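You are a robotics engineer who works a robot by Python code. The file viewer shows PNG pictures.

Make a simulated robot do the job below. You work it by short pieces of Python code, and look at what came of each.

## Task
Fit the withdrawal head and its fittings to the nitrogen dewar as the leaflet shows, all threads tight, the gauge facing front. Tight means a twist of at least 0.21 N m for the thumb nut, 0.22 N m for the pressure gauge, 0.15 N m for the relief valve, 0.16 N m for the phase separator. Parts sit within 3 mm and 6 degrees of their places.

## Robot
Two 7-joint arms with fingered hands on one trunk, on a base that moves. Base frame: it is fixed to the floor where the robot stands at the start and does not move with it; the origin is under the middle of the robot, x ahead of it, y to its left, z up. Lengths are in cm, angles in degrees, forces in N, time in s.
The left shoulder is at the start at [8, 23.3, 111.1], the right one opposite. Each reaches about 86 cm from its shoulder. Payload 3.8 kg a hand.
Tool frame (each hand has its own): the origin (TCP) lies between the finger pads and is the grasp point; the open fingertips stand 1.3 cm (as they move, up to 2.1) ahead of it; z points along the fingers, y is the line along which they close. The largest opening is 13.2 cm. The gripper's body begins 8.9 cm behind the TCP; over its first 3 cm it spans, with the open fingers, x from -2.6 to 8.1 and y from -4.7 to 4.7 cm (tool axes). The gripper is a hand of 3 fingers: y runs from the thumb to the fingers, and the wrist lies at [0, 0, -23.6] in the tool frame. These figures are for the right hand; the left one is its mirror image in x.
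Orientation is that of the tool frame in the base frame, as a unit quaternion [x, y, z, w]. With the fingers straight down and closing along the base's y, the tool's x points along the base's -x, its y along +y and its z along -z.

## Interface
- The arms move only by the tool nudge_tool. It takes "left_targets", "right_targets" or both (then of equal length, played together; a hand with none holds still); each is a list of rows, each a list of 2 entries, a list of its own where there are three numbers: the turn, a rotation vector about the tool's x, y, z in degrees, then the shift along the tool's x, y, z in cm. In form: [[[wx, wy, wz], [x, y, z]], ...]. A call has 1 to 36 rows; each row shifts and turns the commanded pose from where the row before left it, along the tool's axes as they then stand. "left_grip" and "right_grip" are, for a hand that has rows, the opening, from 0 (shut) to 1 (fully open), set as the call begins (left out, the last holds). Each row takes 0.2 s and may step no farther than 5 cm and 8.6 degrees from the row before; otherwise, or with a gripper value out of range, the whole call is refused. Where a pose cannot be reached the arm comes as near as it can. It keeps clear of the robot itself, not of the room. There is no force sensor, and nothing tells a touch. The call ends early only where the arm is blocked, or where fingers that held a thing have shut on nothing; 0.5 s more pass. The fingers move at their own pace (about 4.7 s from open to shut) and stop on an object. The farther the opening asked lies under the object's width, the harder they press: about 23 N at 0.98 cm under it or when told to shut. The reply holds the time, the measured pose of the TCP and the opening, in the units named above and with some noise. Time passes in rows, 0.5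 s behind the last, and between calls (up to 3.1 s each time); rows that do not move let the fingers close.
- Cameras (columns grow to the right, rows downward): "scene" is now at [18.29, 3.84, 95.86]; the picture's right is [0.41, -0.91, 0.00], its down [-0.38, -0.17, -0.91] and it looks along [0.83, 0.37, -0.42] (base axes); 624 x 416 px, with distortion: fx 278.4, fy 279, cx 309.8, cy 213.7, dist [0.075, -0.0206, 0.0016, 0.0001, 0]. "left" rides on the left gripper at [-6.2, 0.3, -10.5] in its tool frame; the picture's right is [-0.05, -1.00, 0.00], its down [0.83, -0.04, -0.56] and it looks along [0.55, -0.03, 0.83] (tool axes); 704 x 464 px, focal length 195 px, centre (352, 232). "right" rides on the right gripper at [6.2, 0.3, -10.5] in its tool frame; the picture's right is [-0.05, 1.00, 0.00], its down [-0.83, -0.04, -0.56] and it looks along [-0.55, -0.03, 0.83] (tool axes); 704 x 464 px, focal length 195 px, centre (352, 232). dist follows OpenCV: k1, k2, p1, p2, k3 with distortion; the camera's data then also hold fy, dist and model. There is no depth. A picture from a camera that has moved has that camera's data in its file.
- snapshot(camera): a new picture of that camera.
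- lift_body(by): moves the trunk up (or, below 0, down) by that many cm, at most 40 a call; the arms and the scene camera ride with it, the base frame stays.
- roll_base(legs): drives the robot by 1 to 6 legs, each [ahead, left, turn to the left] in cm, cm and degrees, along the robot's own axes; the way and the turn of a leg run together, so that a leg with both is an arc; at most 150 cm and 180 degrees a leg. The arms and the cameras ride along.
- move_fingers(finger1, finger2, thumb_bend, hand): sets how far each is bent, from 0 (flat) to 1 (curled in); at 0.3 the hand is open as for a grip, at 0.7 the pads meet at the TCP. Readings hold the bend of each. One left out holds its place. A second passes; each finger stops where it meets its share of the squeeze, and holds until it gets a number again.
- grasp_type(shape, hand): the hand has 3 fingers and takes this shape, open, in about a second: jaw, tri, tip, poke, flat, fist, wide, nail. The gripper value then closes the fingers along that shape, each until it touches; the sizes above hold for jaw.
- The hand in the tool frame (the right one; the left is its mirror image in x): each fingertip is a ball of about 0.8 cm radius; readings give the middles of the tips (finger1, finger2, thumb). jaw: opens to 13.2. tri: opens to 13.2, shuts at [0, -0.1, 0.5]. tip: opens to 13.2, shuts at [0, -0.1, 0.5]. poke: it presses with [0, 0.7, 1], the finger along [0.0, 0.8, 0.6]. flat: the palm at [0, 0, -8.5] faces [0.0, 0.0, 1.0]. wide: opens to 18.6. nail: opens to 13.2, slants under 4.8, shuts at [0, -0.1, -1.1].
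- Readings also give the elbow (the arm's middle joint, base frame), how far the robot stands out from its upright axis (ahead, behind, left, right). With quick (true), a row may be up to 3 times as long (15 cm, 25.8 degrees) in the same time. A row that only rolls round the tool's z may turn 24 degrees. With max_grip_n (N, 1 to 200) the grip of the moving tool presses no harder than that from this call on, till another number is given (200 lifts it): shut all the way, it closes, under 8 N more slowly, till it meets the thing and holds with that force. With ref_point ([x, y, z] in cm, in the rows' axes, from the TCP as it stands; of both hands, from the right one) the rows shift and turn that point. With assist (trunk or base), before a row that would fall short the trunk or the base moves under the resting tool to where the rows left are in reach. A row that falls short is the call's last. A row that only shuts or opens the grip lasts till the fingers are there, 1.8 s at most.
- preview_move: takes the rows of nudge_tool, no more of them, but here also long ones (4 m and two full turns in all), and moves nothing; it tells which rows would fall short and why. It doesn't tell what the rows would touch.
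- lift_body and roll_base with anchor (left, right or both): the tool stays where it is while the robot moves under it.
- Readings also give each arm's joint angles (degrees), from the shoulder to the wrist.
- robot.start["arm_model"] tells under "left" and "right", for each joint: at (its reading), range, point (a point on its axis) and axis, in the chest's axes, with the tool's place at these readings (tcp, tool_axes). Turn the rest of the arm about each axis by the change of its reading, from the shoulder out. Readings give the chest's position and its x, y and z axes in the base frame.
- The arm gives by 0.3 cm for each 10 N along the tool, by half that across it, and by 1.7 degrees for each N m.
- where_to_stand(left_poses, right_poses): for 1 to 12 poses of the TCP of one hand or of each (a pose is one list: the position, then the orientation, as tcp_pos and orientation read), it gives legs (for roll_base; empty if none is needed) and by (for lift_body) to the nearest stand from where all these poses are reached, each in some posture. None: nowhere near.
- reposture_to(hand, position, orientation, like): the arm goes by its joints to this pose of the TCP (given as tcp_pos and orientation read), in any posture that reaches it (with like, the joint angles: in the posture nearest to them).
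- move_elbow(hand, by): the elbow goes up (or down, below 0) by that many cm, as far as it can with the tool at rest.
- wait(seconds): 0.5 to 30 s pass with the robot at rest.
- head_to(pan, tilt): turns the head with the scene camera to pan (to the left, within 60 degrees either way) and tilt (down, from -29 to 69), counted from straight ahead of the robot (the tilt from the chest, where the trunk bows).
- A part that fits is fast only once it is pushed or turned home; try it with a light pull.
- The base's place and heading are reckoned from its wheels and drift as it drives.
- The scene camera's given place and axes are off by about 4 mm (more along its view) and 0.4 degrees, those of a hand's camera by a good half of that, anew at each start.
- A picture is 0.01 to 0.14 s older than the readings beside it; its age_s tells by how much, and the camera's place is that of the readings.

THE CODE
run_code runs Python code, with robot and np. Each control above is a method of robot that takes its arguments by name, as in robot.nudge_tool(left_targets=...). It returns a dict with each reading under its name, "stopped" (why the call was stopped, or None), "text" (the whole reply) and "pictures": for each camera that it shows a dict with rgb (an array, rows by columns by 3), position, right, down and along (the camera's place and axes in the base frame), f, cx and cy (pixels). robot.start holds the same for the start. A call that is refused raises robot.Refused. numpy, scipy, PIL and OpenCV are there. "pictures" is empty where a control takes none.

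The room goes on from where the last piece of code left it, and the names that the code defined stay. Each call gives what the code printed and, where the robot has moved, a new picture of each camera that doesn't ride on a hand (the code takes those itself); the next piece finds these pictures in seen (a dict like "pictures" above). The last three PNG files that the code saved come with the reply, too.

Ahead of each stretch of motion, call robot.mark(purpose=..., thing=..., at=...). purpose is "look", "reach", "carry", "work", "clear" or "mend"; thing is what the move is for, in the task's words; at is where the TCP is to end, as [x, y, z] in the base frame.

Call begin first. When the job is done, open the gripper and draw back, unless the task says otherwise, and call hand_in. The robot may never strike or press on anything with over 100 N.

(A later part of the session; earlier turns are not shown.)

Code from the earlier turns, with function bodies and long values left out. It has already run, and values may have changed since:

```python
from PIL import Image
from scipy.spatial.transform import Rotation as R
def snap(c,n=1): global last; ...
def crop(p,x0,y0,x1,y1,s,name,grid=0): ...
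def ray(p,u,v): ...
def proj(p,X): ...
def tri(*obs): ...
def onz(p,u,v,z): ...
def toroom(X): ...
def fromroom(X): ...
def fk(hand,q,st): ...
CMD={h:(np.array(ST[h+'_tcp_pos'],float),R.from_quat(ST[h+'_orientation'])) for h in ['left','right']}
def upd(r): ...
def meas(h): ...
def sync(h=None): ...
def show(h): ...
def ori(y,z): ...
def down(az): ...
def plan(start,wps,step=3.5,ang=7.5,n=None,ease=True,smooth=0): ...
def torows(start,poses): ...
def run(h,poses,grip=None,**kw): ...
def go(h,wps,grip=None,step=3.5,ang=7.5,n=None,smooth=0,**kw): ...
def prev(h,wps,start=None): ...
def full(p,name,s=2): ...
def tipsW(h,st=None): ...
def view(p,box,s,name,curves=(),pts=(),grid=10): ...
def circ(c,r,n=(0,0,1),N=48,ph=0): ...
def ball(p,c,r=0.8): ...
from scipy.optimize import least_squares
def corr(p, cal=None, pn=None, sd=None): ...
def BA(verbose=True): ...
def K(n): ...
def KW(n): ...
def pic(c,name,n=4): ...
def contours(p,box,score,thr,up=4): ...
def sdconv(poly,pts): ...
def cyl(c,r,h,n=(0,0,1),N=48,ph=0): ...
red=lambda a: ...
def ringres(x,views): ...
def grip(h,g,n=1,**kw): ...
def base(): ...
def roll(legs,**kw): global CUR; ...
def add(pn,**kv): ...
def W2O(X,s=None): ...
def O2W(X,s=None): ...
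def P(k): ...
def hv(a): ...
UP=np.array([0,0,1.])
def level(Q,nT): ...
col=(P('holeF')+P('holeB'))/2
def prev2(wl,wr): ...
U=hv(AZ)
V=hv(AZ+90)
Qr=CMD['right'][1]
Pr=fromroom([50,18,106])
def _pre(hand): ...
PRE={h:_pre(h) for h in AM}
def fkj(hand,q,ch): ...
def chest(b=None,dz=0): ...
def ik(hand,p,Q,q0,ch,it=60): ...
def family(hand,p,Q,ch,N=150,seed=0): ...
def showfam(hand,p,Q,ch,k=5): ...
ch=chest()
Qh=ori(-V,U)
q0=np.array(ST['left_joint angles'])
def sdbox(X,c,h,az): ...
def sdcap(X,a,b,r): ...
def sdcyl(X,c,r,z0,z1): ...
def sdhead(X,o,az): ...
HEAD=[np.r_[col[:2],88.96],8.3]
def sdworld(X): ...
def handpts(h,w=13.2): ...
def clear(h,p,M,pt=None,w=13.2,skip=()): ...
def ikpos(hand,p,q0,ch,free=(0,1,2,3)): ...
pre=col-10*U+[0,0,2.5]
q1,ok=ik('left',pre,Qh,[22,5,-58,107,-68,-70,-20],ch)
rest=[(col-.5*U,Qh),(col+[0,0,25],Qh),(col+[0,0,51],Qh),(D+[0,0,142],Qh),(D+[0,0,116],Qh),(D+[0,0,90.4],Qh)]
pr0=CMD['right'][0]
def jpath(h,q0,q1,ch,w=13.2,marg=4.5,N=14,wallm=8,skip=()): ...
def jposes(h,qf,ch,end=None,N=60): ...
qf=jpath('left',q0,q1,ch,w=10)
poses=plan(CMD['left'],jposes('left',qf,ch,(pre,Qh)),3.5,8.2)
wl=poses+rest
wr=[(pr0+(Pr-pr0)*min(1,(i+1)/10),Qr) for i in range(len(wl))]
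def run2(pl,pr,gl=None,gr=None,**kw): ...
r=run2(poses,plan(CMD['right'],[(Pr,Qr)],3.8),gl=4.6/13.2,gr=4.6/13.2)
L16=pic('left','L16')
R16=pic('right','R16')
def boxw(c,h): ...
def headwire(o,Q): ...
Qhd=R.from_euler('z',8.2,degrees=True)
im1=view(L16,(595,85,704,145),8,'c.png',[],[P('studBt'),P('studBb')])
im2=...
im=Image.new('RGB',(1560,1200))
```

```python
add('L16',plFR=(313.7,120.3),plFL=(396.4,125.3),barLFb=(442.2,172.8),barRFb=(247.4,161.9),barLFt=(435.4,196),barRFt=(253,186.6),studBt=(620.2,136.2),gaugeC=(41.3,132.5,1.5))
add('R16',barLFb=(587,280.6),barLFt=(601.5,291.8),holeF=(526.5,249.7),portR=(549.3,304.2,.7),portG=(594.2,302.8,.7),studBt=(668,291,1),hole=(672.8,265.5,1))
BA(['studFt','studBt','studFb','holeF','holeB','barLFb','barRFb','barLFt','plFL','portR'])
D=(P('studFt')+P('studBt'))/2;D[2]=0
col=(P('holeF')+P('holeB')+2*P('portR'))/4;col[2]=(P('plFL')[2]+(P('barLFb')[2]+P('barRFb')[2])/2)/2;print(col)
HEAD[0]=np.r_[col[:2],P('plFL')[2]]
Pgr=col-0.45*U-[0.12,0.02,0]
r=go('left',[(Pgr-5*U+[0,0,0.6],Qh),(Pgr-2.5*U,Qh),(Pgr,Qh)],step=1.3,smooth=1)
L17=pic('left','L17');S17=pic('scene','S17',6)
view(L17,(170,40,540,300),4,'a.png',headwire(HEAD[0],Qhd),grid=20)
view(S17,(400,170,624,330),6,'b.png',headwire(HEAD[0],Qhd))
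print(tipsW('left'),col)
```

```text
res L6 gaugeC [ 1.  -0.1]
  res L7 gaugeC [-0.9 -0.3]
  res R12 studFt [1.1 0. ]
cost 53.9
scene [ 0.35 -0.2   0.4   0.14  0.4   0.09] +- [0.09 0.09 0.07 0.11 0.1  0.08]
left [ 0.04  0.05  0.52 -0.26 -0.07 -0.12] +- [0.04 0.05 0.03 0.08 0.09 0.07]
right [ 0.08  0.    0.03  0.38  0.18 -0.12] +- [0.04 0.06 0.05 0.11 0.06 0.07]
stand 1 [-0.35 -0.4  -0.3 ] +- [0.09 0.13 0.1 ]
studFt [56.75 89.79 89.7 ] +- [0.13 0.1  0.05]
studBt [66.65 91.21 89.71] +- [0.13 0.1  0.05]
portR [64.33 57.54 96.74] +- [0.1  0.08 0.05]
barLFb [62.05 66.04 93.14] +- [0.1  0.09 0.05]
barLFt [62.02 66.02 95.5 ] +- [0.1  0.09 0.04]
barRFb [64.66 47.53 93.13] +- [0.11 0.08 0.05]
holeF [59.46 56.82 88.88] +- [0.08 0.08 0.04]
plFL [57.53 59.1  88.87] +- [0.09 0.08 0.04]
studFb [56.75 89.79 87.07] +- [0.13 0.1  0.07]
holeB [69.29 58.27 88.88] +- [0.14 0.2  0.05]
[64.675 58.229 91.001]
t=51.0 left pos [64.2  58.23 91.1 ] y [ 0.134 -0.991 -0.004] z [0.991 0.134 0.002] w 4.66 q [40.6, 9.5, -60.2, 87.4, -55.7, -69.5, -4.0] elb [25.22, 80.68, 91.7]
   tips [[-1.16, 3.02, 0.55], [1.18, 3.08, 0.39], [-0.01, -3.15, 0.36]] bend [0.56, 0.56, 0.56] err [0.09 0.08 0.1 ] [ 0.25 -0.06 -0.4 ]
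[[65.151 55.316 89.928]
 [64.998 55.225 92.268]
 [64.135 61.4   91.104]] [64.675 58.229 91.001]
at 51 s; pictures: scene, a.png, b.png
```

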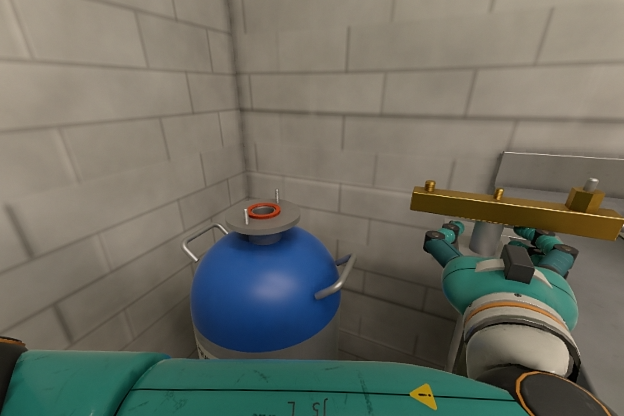

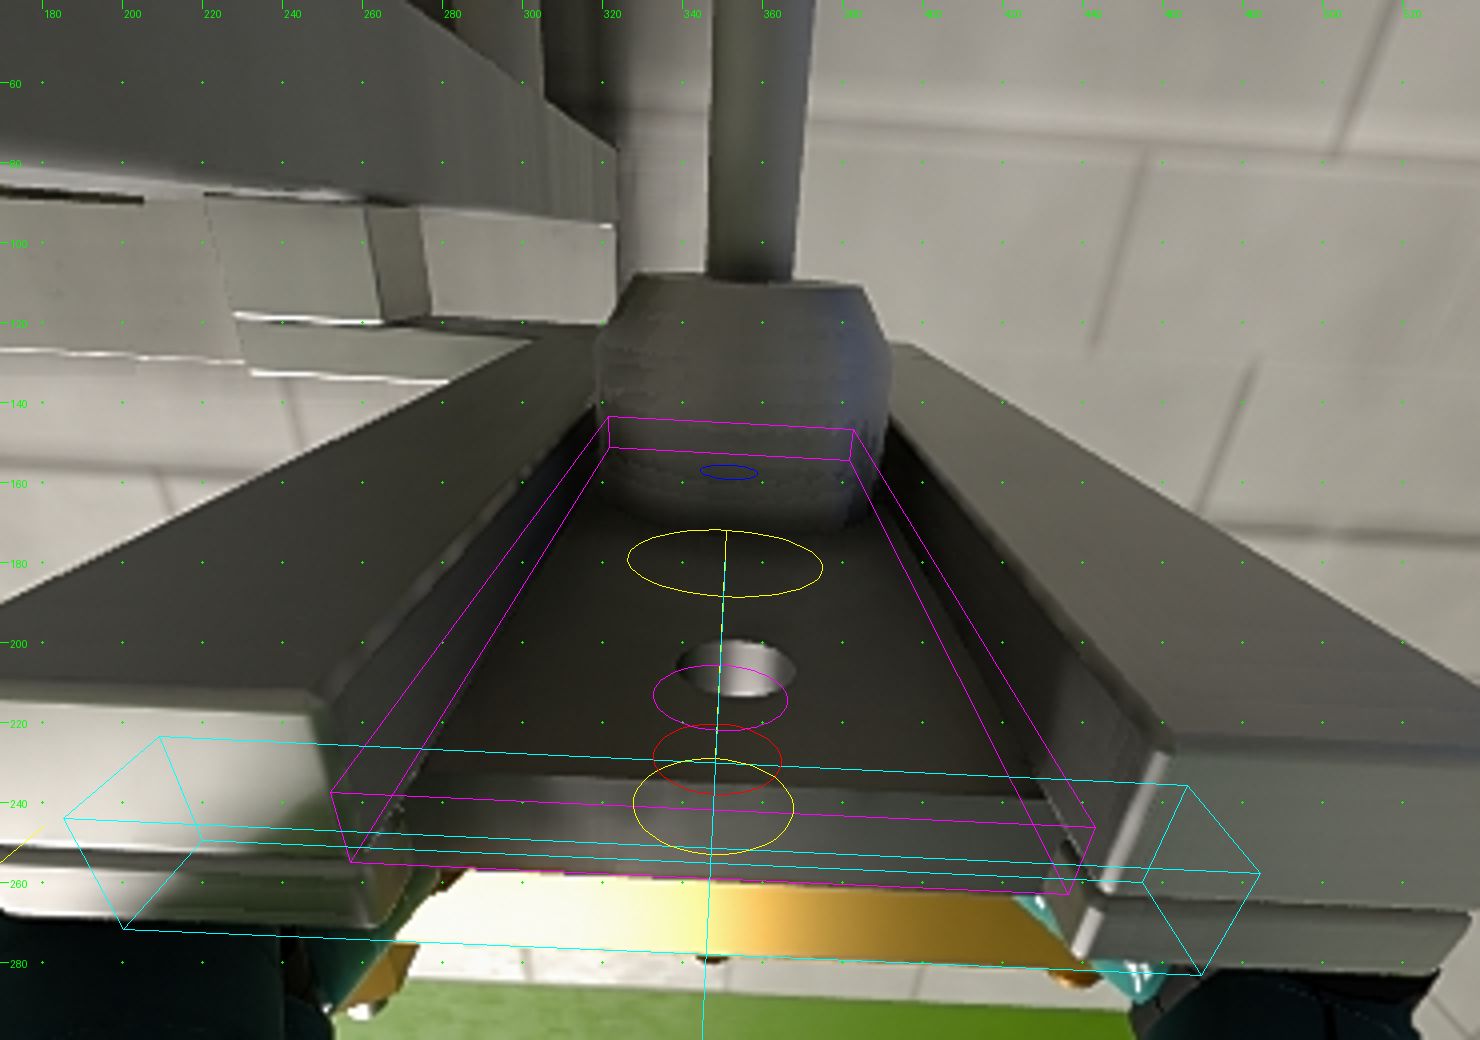

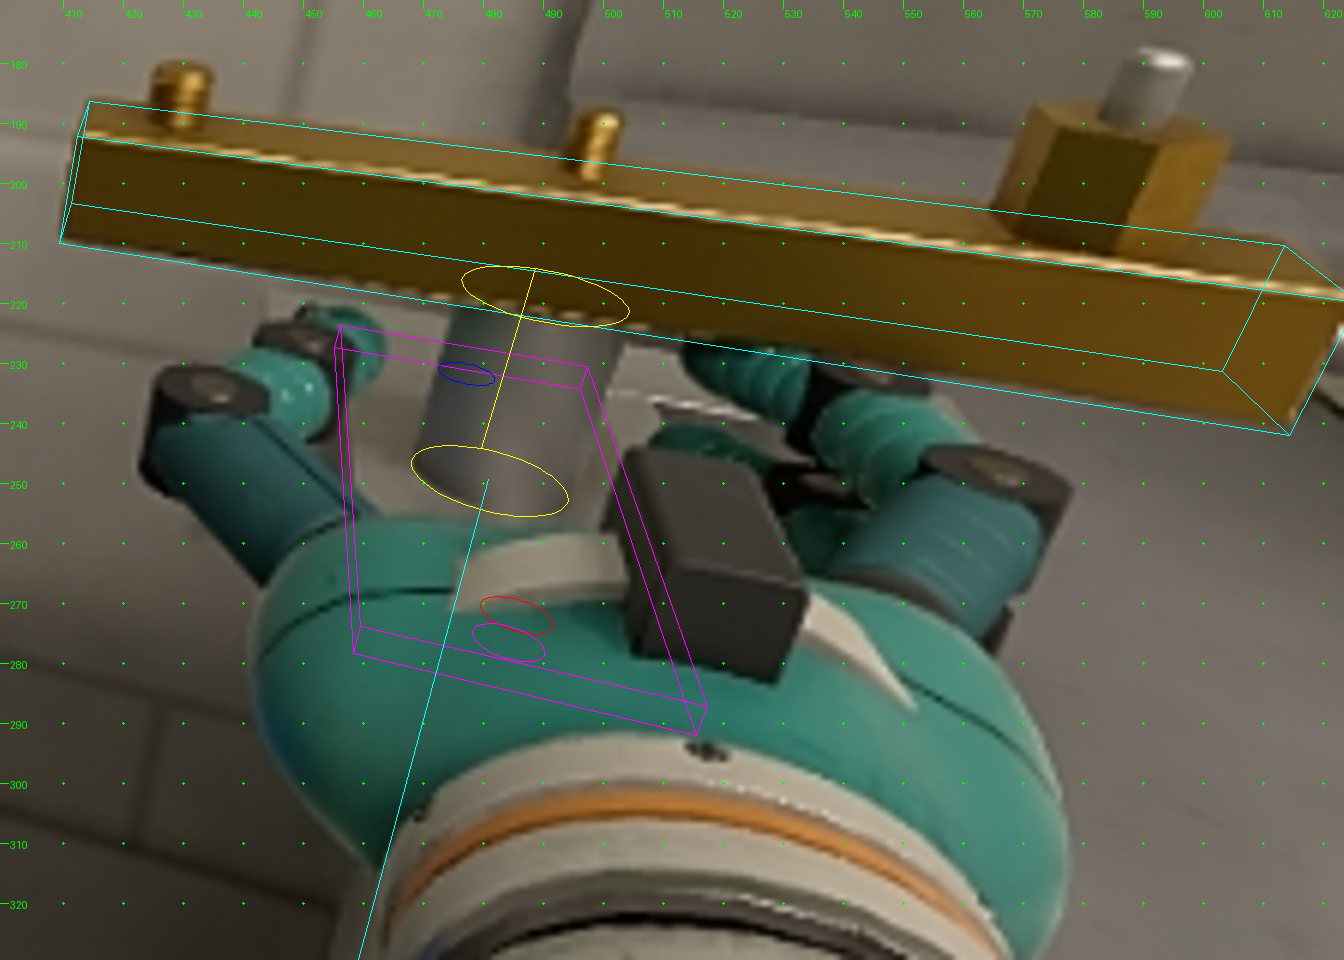

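```python
Pgr=Pgr+[0,0.03,-0.06]
r=go('left',[(Pgr,Qh)],grip=0,n=7)
L18=pic('left','L18');S18=pic('scene','S18',4)
robot.mark(purpose='carry',thing='withdrawal head',at=(D+[0,0,90.5]-0.45*U).tolist())
r=go('left',[(Pgr+[0,0,1.3],Qh)],step=0.4)
L19=pic('left','L19');S19=pic('scene','S19',6);R19=pic('right','R19')
view(L18,(170,40,540,300),3,'a.png',grid=20)
view(L19,(170,40,540,300),4,'b.png',grid=20)
view(S19,(400,160,624,320),6,'c.png',headwire(HEAD[0]+[0,0,1.3],Qhd))
```

```text
t=55.8 left pos [64.27 58.19 91.16] y [ 0.137 -0.991 -0.004] z [0.991 0.137 0.005] w 2.35 q [40.7, 9.3, -60.2, 87.0, -56.0, -69.4, -3.7] elb [25.22, 80.4, 91.98]
   tips [[-1.24, 1.75, 0.37], [1.23, 1.79, 0.64], [-0.03, -2.09, 0.34]] bend [0.65, 0.64, 0.62] err [0.16 0.01 0.22] [ 0.26 -0.23 -0.23]
t=57.8 left pos [64.22 58.17 92.33] y [ 0.138 -0.99   0.   ] z [ 0.99   0.138 -0.   ] w 2.38 q [40.9, 9.5, -59.3, 89.2, -54.6, -70.1, -6.0] elb [25.69, 80.68, 91.76]
   tips [[-1.19, 1.8, 0.5], [1.23, 1.79, 0.64], [-0.03, -2.09, 0.34]] bend [0.64, 0.64, 0.62] err [ 0.11 -0.01  0.09] [-0.    0.   -0.15]
at 58 s; pictures: scene, a.png, b.png, c.png
```

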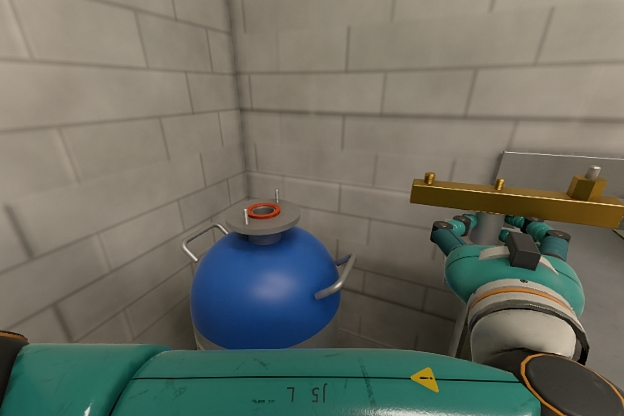

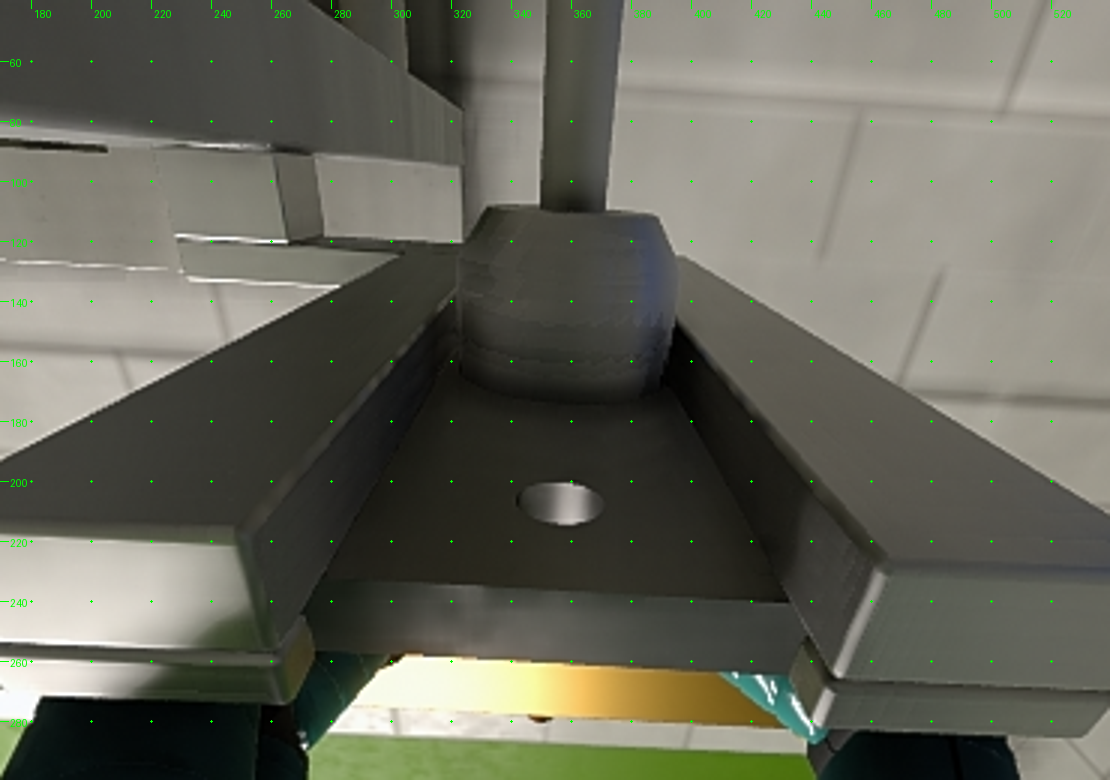

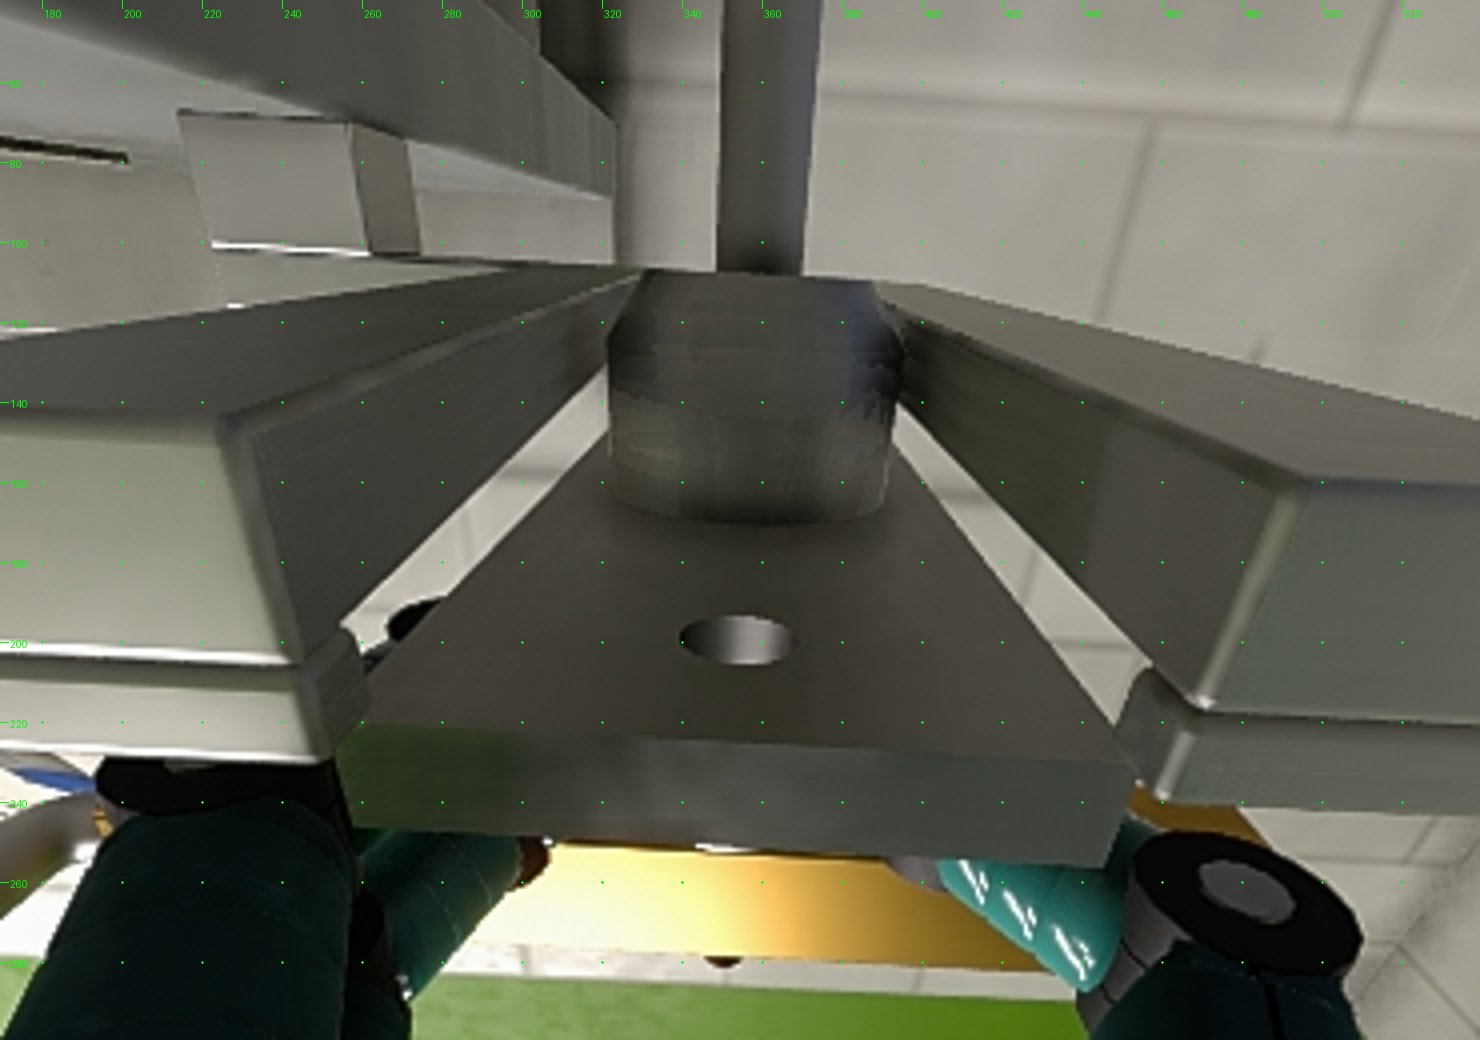

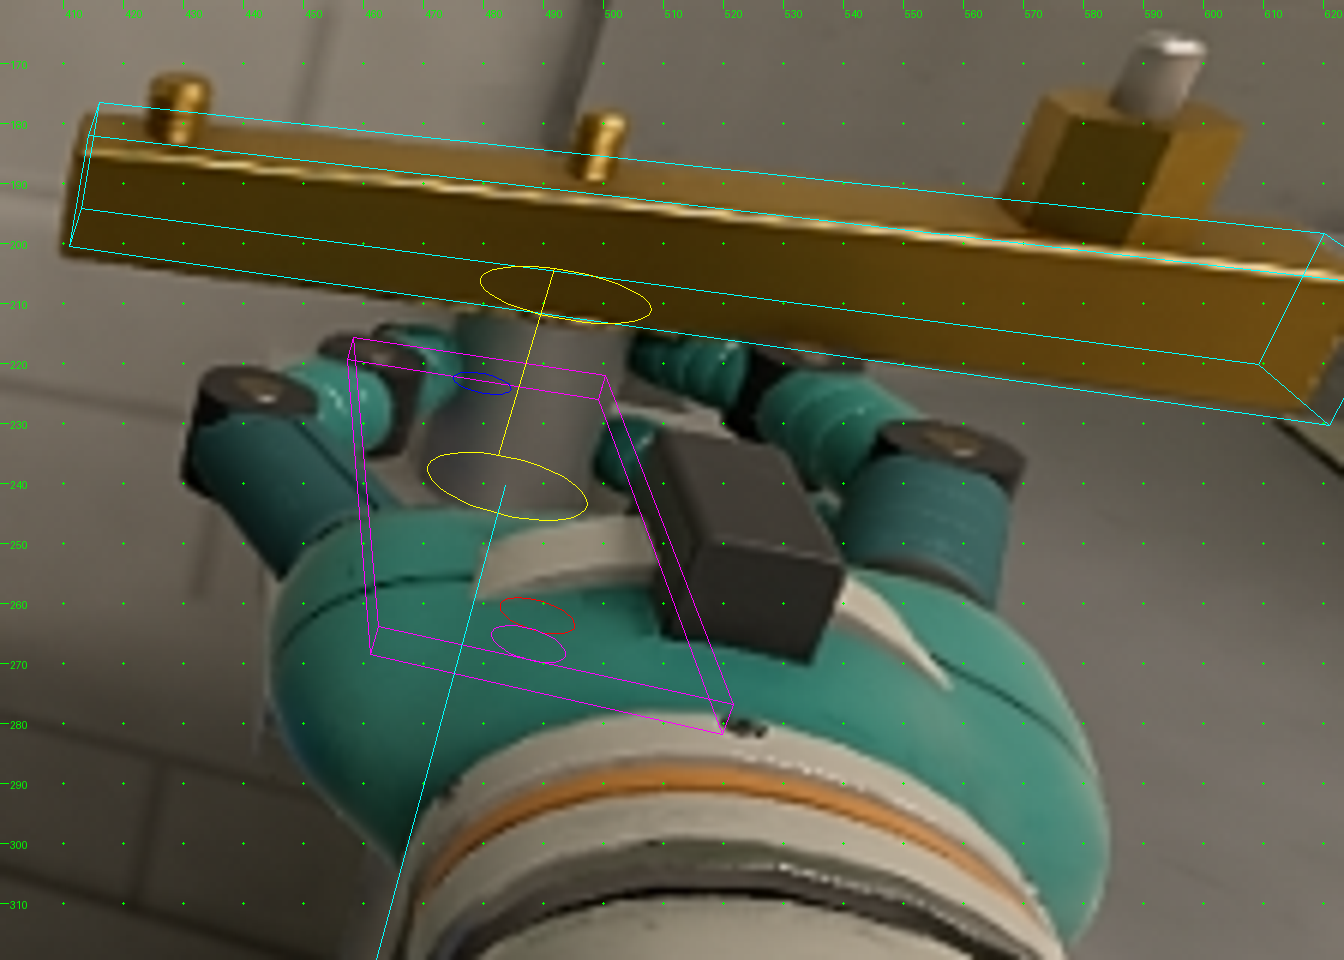

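```python
HP=dict(plFL=(-6.55,2.5,0),plFR=(-6.55,-2.5,0),plFLb=(-6.55,2.5,-.8),plFRb=(-6.55,-2.5,-.8),plBR=(6.55,-2.5,0),plBRb=(6.55,-2.5,-.8),holeFb=(-5,0,-.8),holeF=(-5,0,0),holeB=(5,0,0),tubeEnd=(0,0,-46.8))
for k in['portG','portR','stem','barLFb','barLFt','barLBt','barRFb','barRFt','barRBt','spoutTip']: HP[k]=Qhd.inv().apply(P(k)-HEAD[0]);print(k,HP[k].round(2))
for k in['plFL','plFR','holeF','holeB','tubeEnd']:print(k,Qhd.inv().apply(P(k)-HEAD[0]).round(2))
def fitpose(model,obs,o0,Q0,lines=()):
    def res(x):
        Q=R.from_rotvec(x[3:],degrees=True)*Q0;r=[]
        for q,d in obs:
            e=proj(q,Q.apply([model[k] for k in d])+x[:3])-[v[:2] for v in d.values()]
            dist=np.linalg.norm(x[:3]-q['position']);r.append(e.ravel()/np.hypot(.5,.04*q['f']/dist))
        for q,uv in lines:
            o,dd=ray(q,*uv);n=np.cross(dd,Q.apply([0,0,1]));r.append([(x[:3]-o)@n/np.linalg.norm(n)/np.hypot(.03,.5*np.linalg.norm(x[:3]-o)/q['f'])])
        return np.concatenate(r)
    s=least_squares(res,np.r_[o0,0,0,0]);x=s.x;sd=np.sqrt(np.diag(np.linalg.pinv(s.jac.T@s.jac)))
    Q=R.from_rotvec(x[3:],degrees=True)*Q0
    print('pose',x[:3].round(2),'yaw,pitch,roll',Q.as_euler('ZYX',degrees=True).round(2),'sd',sd.round(2),'res',s.fun.round(1));return x[:3],Q
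o,Q=fitpose(HP,[(L19,dict(plFR=(257.3,246.3),plFL=(445.3,256),plFLb=(453.5,229.7),holeFb=(353.7,199.4))),(S19,dict(portG=(429.6,173.3),portR=(500,179.3),stem=(594.3,166.7),barLFb=(409.3,202),barLFt=(412,184.3)))],HEAD[0]+[0,0,1.2],Qhd,[(L19,(362,42)),(L19,(359.3,105))])
Qc=Qhd*Q.inv();print(Qc.as_rotvec(degrees=True))
```

```text
portG [-0.01  7.01  7.83]
portR [-0.02  0.    7.87]
stem [-0.02 -6.99  9.82]
barLFb [-1.11  8.74  4.27]
barLFt [-1.15  8.72  6.63]
barLBt [1.19 8.75 6.62]
barRFb [-1.07 -9.95  4.26]
barRFt [-1.17 -9.86  6.63]
barRBt [ 1.23 -9.91  6.64]
spoutTip [-16.03 -11.89   0.61]
plFL [-6.54  2.49  0.  ]
plFR [-6.57 -2.51  0.  ]
holeF [-4.94 -0.04  0.01]
holeB [4.99 0.04 0.01]
tubeEnd [ -0.12   0.13 -46.9 ]
pose [64.67 58.4  90.01] yaw,pitch,roll [ 9.75 -2.62 -0.74] sd [0.02 0.02 0.04 0.14 0.43 0.23] res [ 2.2 -0.7 -1.6 -0.4 -0.4  0.6  0.3  1.8 -1.   1.4  0.4  0.8  2.3  1.5 -1.1  1.9 -1.   1.9 -0.5  0.1]
[ 0.321  2.707 -1.532]
at 58 s; pictures: none, as the robot has not moved
```

```python
Q2=R.from_rotvec(0.4*U+2.3*V-1.0*UP,degrees=True)*Qh
r=go('left',[(Pgr+[0,0,4],Qh),(Pgr+[0,0,14],Q2),(Pgr+[0,0,51],Q2)],step=2.5)
print(r['text'])
L20=pic('left','L20');S20=pic('scene','S20',6);R20=pic('right','R20')
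view(L20,(170,40,540,300),4,'a.png',grid=20)
full(R20,'b.png')
view(S20,(440,150,560,290),8,'c.png')
```

```text
t=63.1 left pos [ 64.05  58.09 141.93] y [ 0.121 -0.993 -0.005] z [ 0.992  0.121 -0.038] w 2.37 q [94.7, 4.7, -19.2, 96.8, -12.4, -100.2, -55.9] elb [40.1, 72.69, 118.46]
   tips [[-1.19, 1.8, 0.5], [1.23, 1.74, 0.61], [-0.03, -2.09, 0.34]] bend [0.64, 0.64, 0.62] err [-0.06 -0.09 -0.01] [-0.07 -0.14 -0.12]
t: 63.1
left_tcp_pos: [64.05, 58.09, 141.93]
left_orientation: [0.719, 0.042, 0.692, -0.044]
left_gripper_width: 2.37
left_shape: jaw
left_bend: [0.64, 0.64, 0.62]
left_fingertips: [[-1.19, 1.8, 0.5], [1.23, 1.74, 0.61], [-0.03, -2.09, 0.34]]
left_joint angles: [94.7, 4.7, -19.2, 96.8, -12.4, -100.2, -55.9]
left_elbow: [40.1, 72.69, 118.46]
right_tcp_pos: [47.11, 24.69, 105.82]
right_orientation: [-0.073, 0.997, 0.0, 0.0]
right_gripper_width: 4.52
right_shape: jaw
right_bend: [0.56, 0.56, 0.56]
right_fingertips: [[1.18, 2.9, 0.46], [-1.17, 2.98, 0.49], [-0.02, -3.19, 0.5]]
right_joint angles: [77.0, 98.1, -54.7, 123.9, 108.1, -92.3, -43.3]
right_elbow: [27.93, 1.99, 127.29]
left joints allow a turn about the tool's z of: [200.0, -250.0]
trunk travel left (down, up): [-48.1, 0.1]
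robot x, y, heading: [8.51, 53.36, 8.2]
stands out: [57.1, 28.0, 31.5, 61.3]
chest position: [7.25, 53.31, 118.25]
chest axes: [[0.9814, 0.1425, -0.1284], [-0.1437, 0.9896, 0.0], [0.1271, 0.0184, 0.9917]]
head pan, tilt: [24.2, 24.8]
at 63 s; pictures: scene, a.png, b.png, c.png
```

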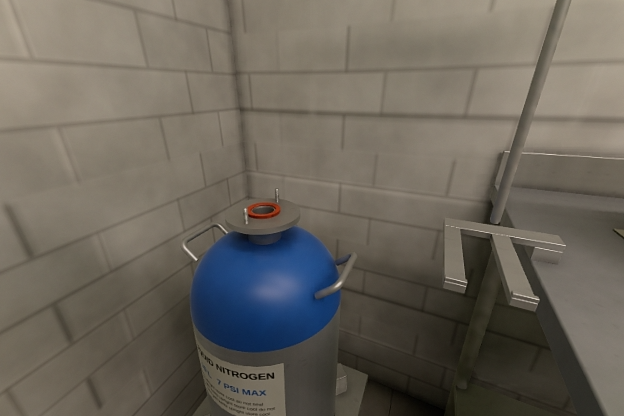

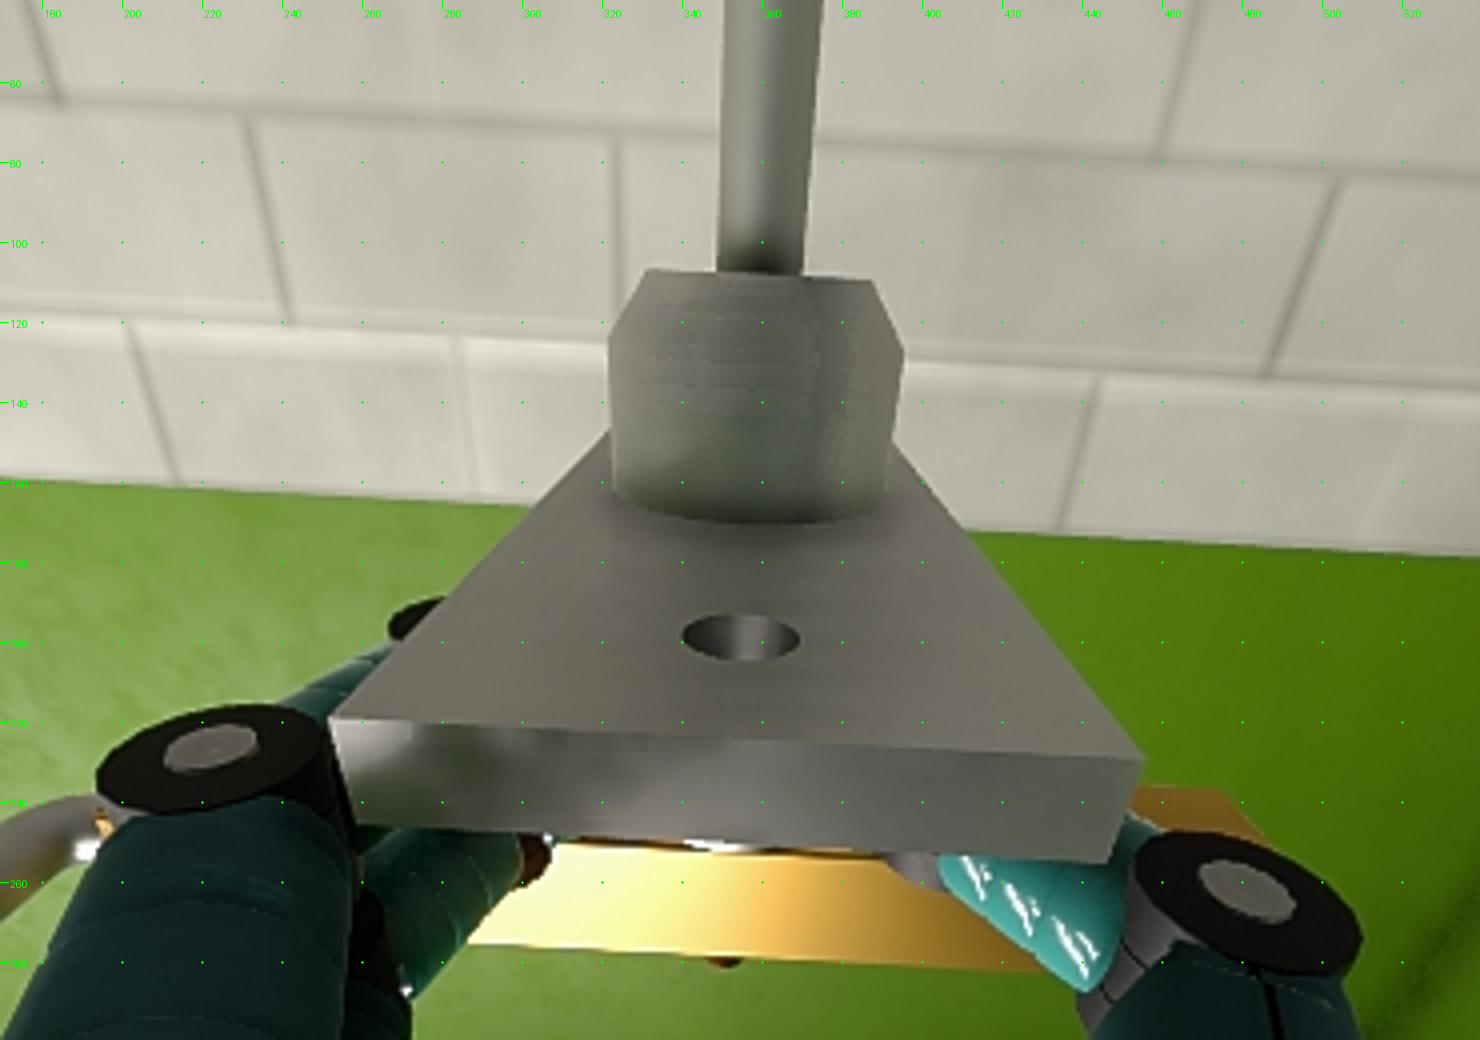

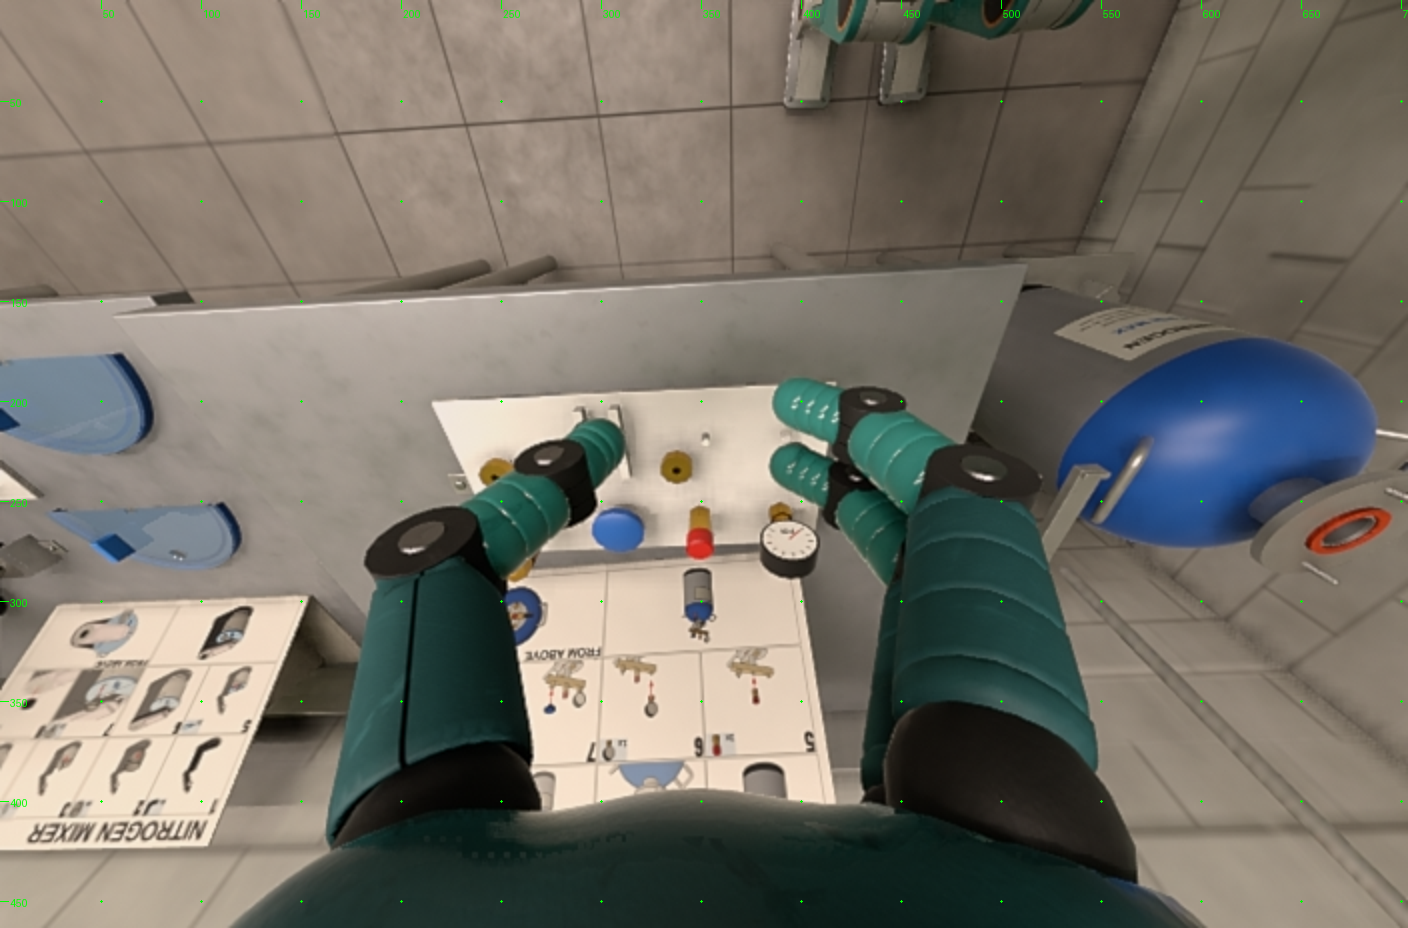

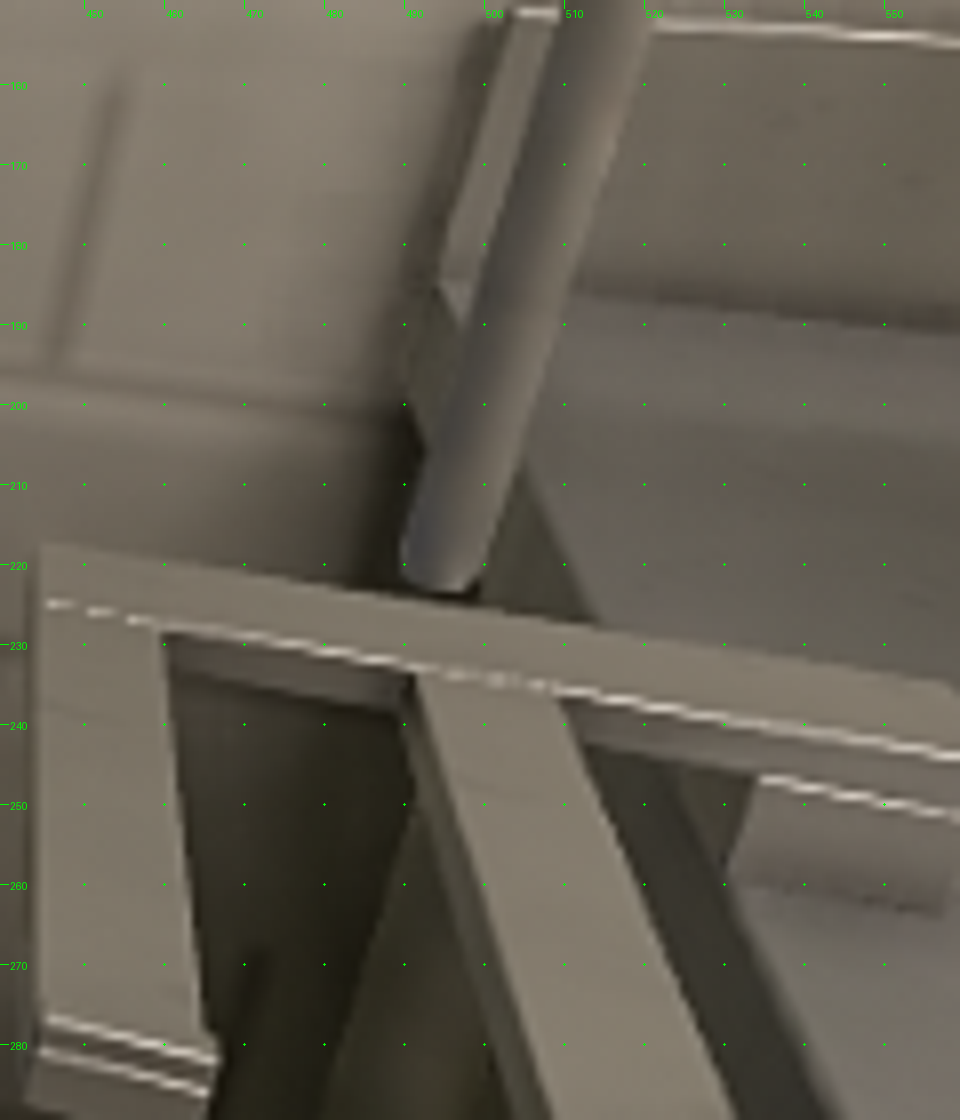

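```python
LH=dict(plFR=(257.8,245.5),plFL=(445.8,255.2),plFLb=(455,229),plFRb=(251.5,218.4),holeFb=(354.7,198.7))
o,Q=fitpose(HP,[(L20,LH),(S20,dict(tubeEnd=(494.3,221.5)))],HEAD[0]+[0,0,51],Qhd,[(L20,(362.5,42)),(L20,(359.4,105)),(R20,(680,414)),(R20,(570,318)),(S20,(515,152))])
p,Qt=meas('left');hT=Qt.inv().apply(o-p);hR=Qt.inv()*Q
def tool_for(o,Q,hT,hR):
    Qt=Q*hR.inv();return np.array(o)-Qt.apply(hT),Qt
Qd=R.from_euler('z',8.4,degrees=True)
pt,Qt=tool_for(D+[0,0,138.8],Qd,hT,hR);print(pt,(Qt*Q2.inv()).as_rotvec(degrees=True))
r=go('left',[(pt-8*V+[0,0,.7],Qt),(pt,Qt)],step=2.2)
L21=pic('left','L21');S21=pic('scene','S21',6);R21=pic('right','R21')
view(S21,(215,130,315,250),9,'a.png',[np.array([D+[0,0,87],D+[0,0,110]])])
view(R21,(600,220,704,330),9,'b.png',[np.array([D+[0,0,87],D+[0,0,100]])])
```

```text
pose [ 64.4   58.25 139.54] yaw,pitch,roll [ 8.65  0.78 -0.33] sd [0.02 0.03 0.02 0.07 0.12 0.31] res [ 0.6 -0.4 -0.4  0.1  0.3  1.  -0.1  0.6 -0.4  0.6 -2.3  4.7 -0.3 -0.1  7.9  1.3  0.1]
[ 61.468  91.    141.181] [ 0.377 -0.857 -0.376]
t=66.9 left pos [ 61.52  91.   140.97] y [ 0.117 -0.993 -0.006] z [ 0.993  0.117 -0.028] w 2.33 q [72.9, 32.3, 14.3, 113.0, 19.1, -93.2, -80.0] elb [35.77, 91.97, 112.04]
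   tips [[-1.21, 1.74, 0.42], [1.23, 1.74, 0.61], [-0.03, -2.09, 0.34]] bend [0.65, 0.64, 0.62] err [ 0.05 -0.   -0.21] [-0.33  0.16  0.  ]
at 67 s; pictures: scene, a.png, b.png
```

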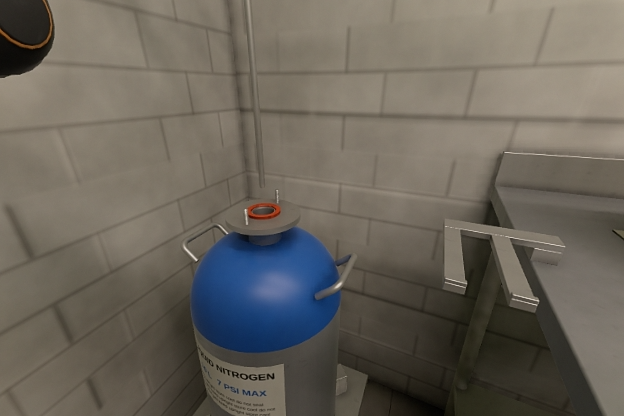

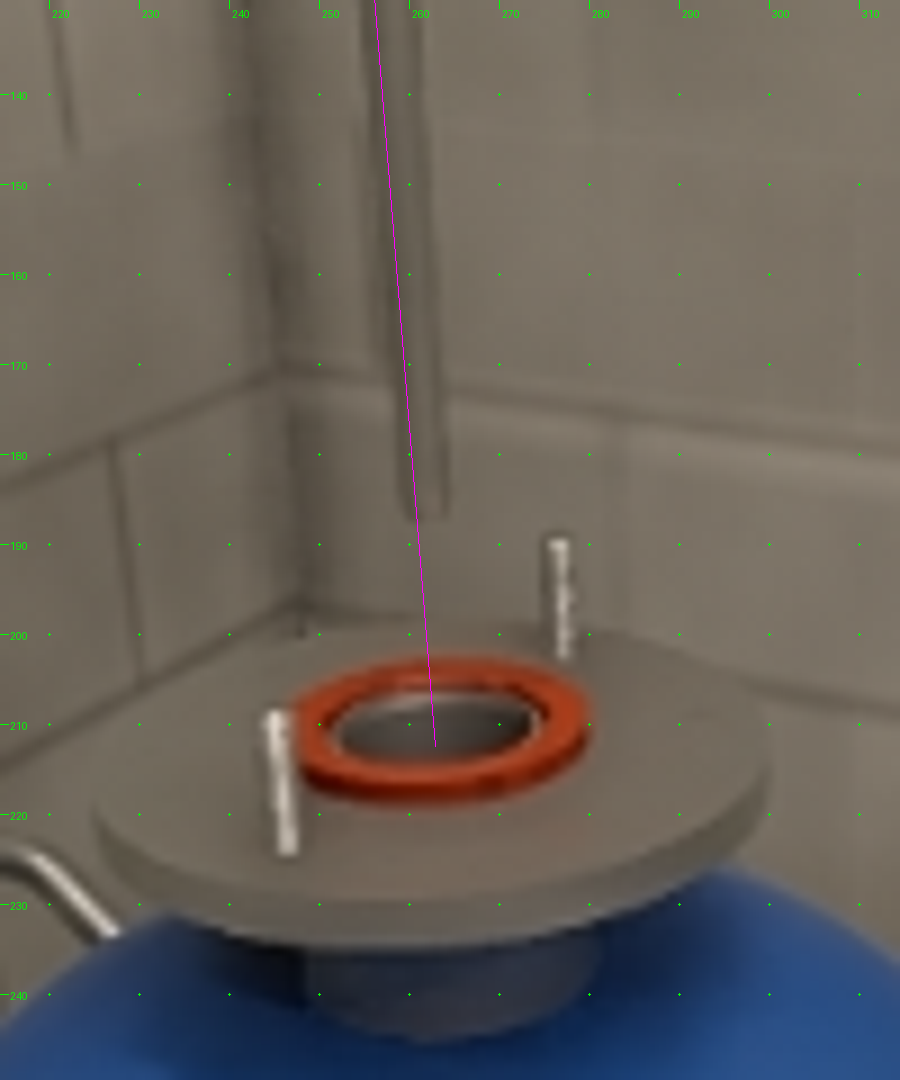

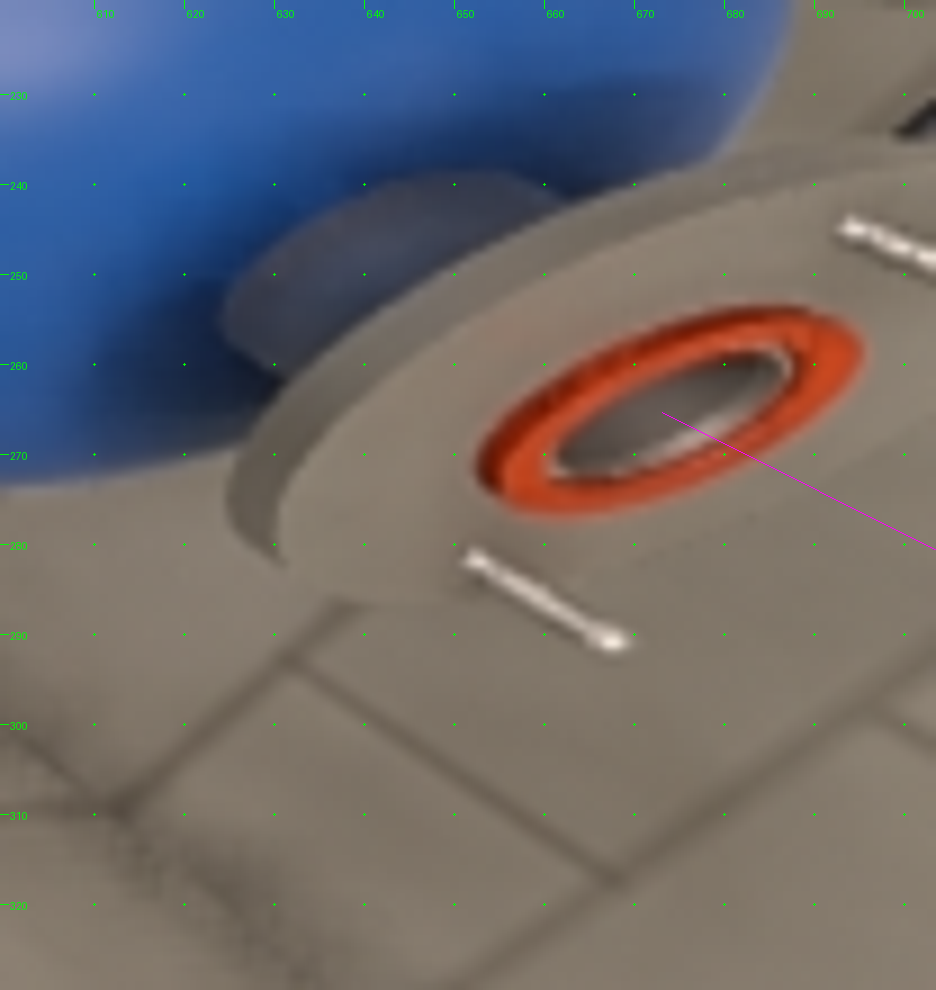

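```python
print(onz(S21,261.8,186.5,91.8),D)
r=go('left',[(pt-[0,0,3],Qt)],step=1.2)
S22=pic('scene','S22',6);R22=pic('right','R22',6)
view(S22,(225,160,305,240),10,'a.png',[np.array([D+[0,0,87],D+[0,0,110]])])
view(R22,(630,235,704,305),12,'b.png',[np.array([D+[0,0,87],D+[0,0,100]])])
```

```text
[62.03 91.14 91.8 ] [61.854 91.178  0.   ]
t=68.7 left pos [ 61.83  91.01 138.21] y [ 0.12  -0.993 -0.006] z [ 0.992  0.12  -0.025] w 2.33 q [68.1, 31.2, 14.3, 116.0, 18.6, -91.2, -79.5] elb [34.31, 92.13, 109.32]
   tips [[-1.21, 1.74, 0.42], [1.23, 1.74, 0.61], [-0.03, -2.09, 0.34]] bend [0.65, 0.64, 0.62] err [0.36 0.01 0.03] [-0.32 -0.    0.16]
at 69 s; pictures: scene, a.png, b.png
```

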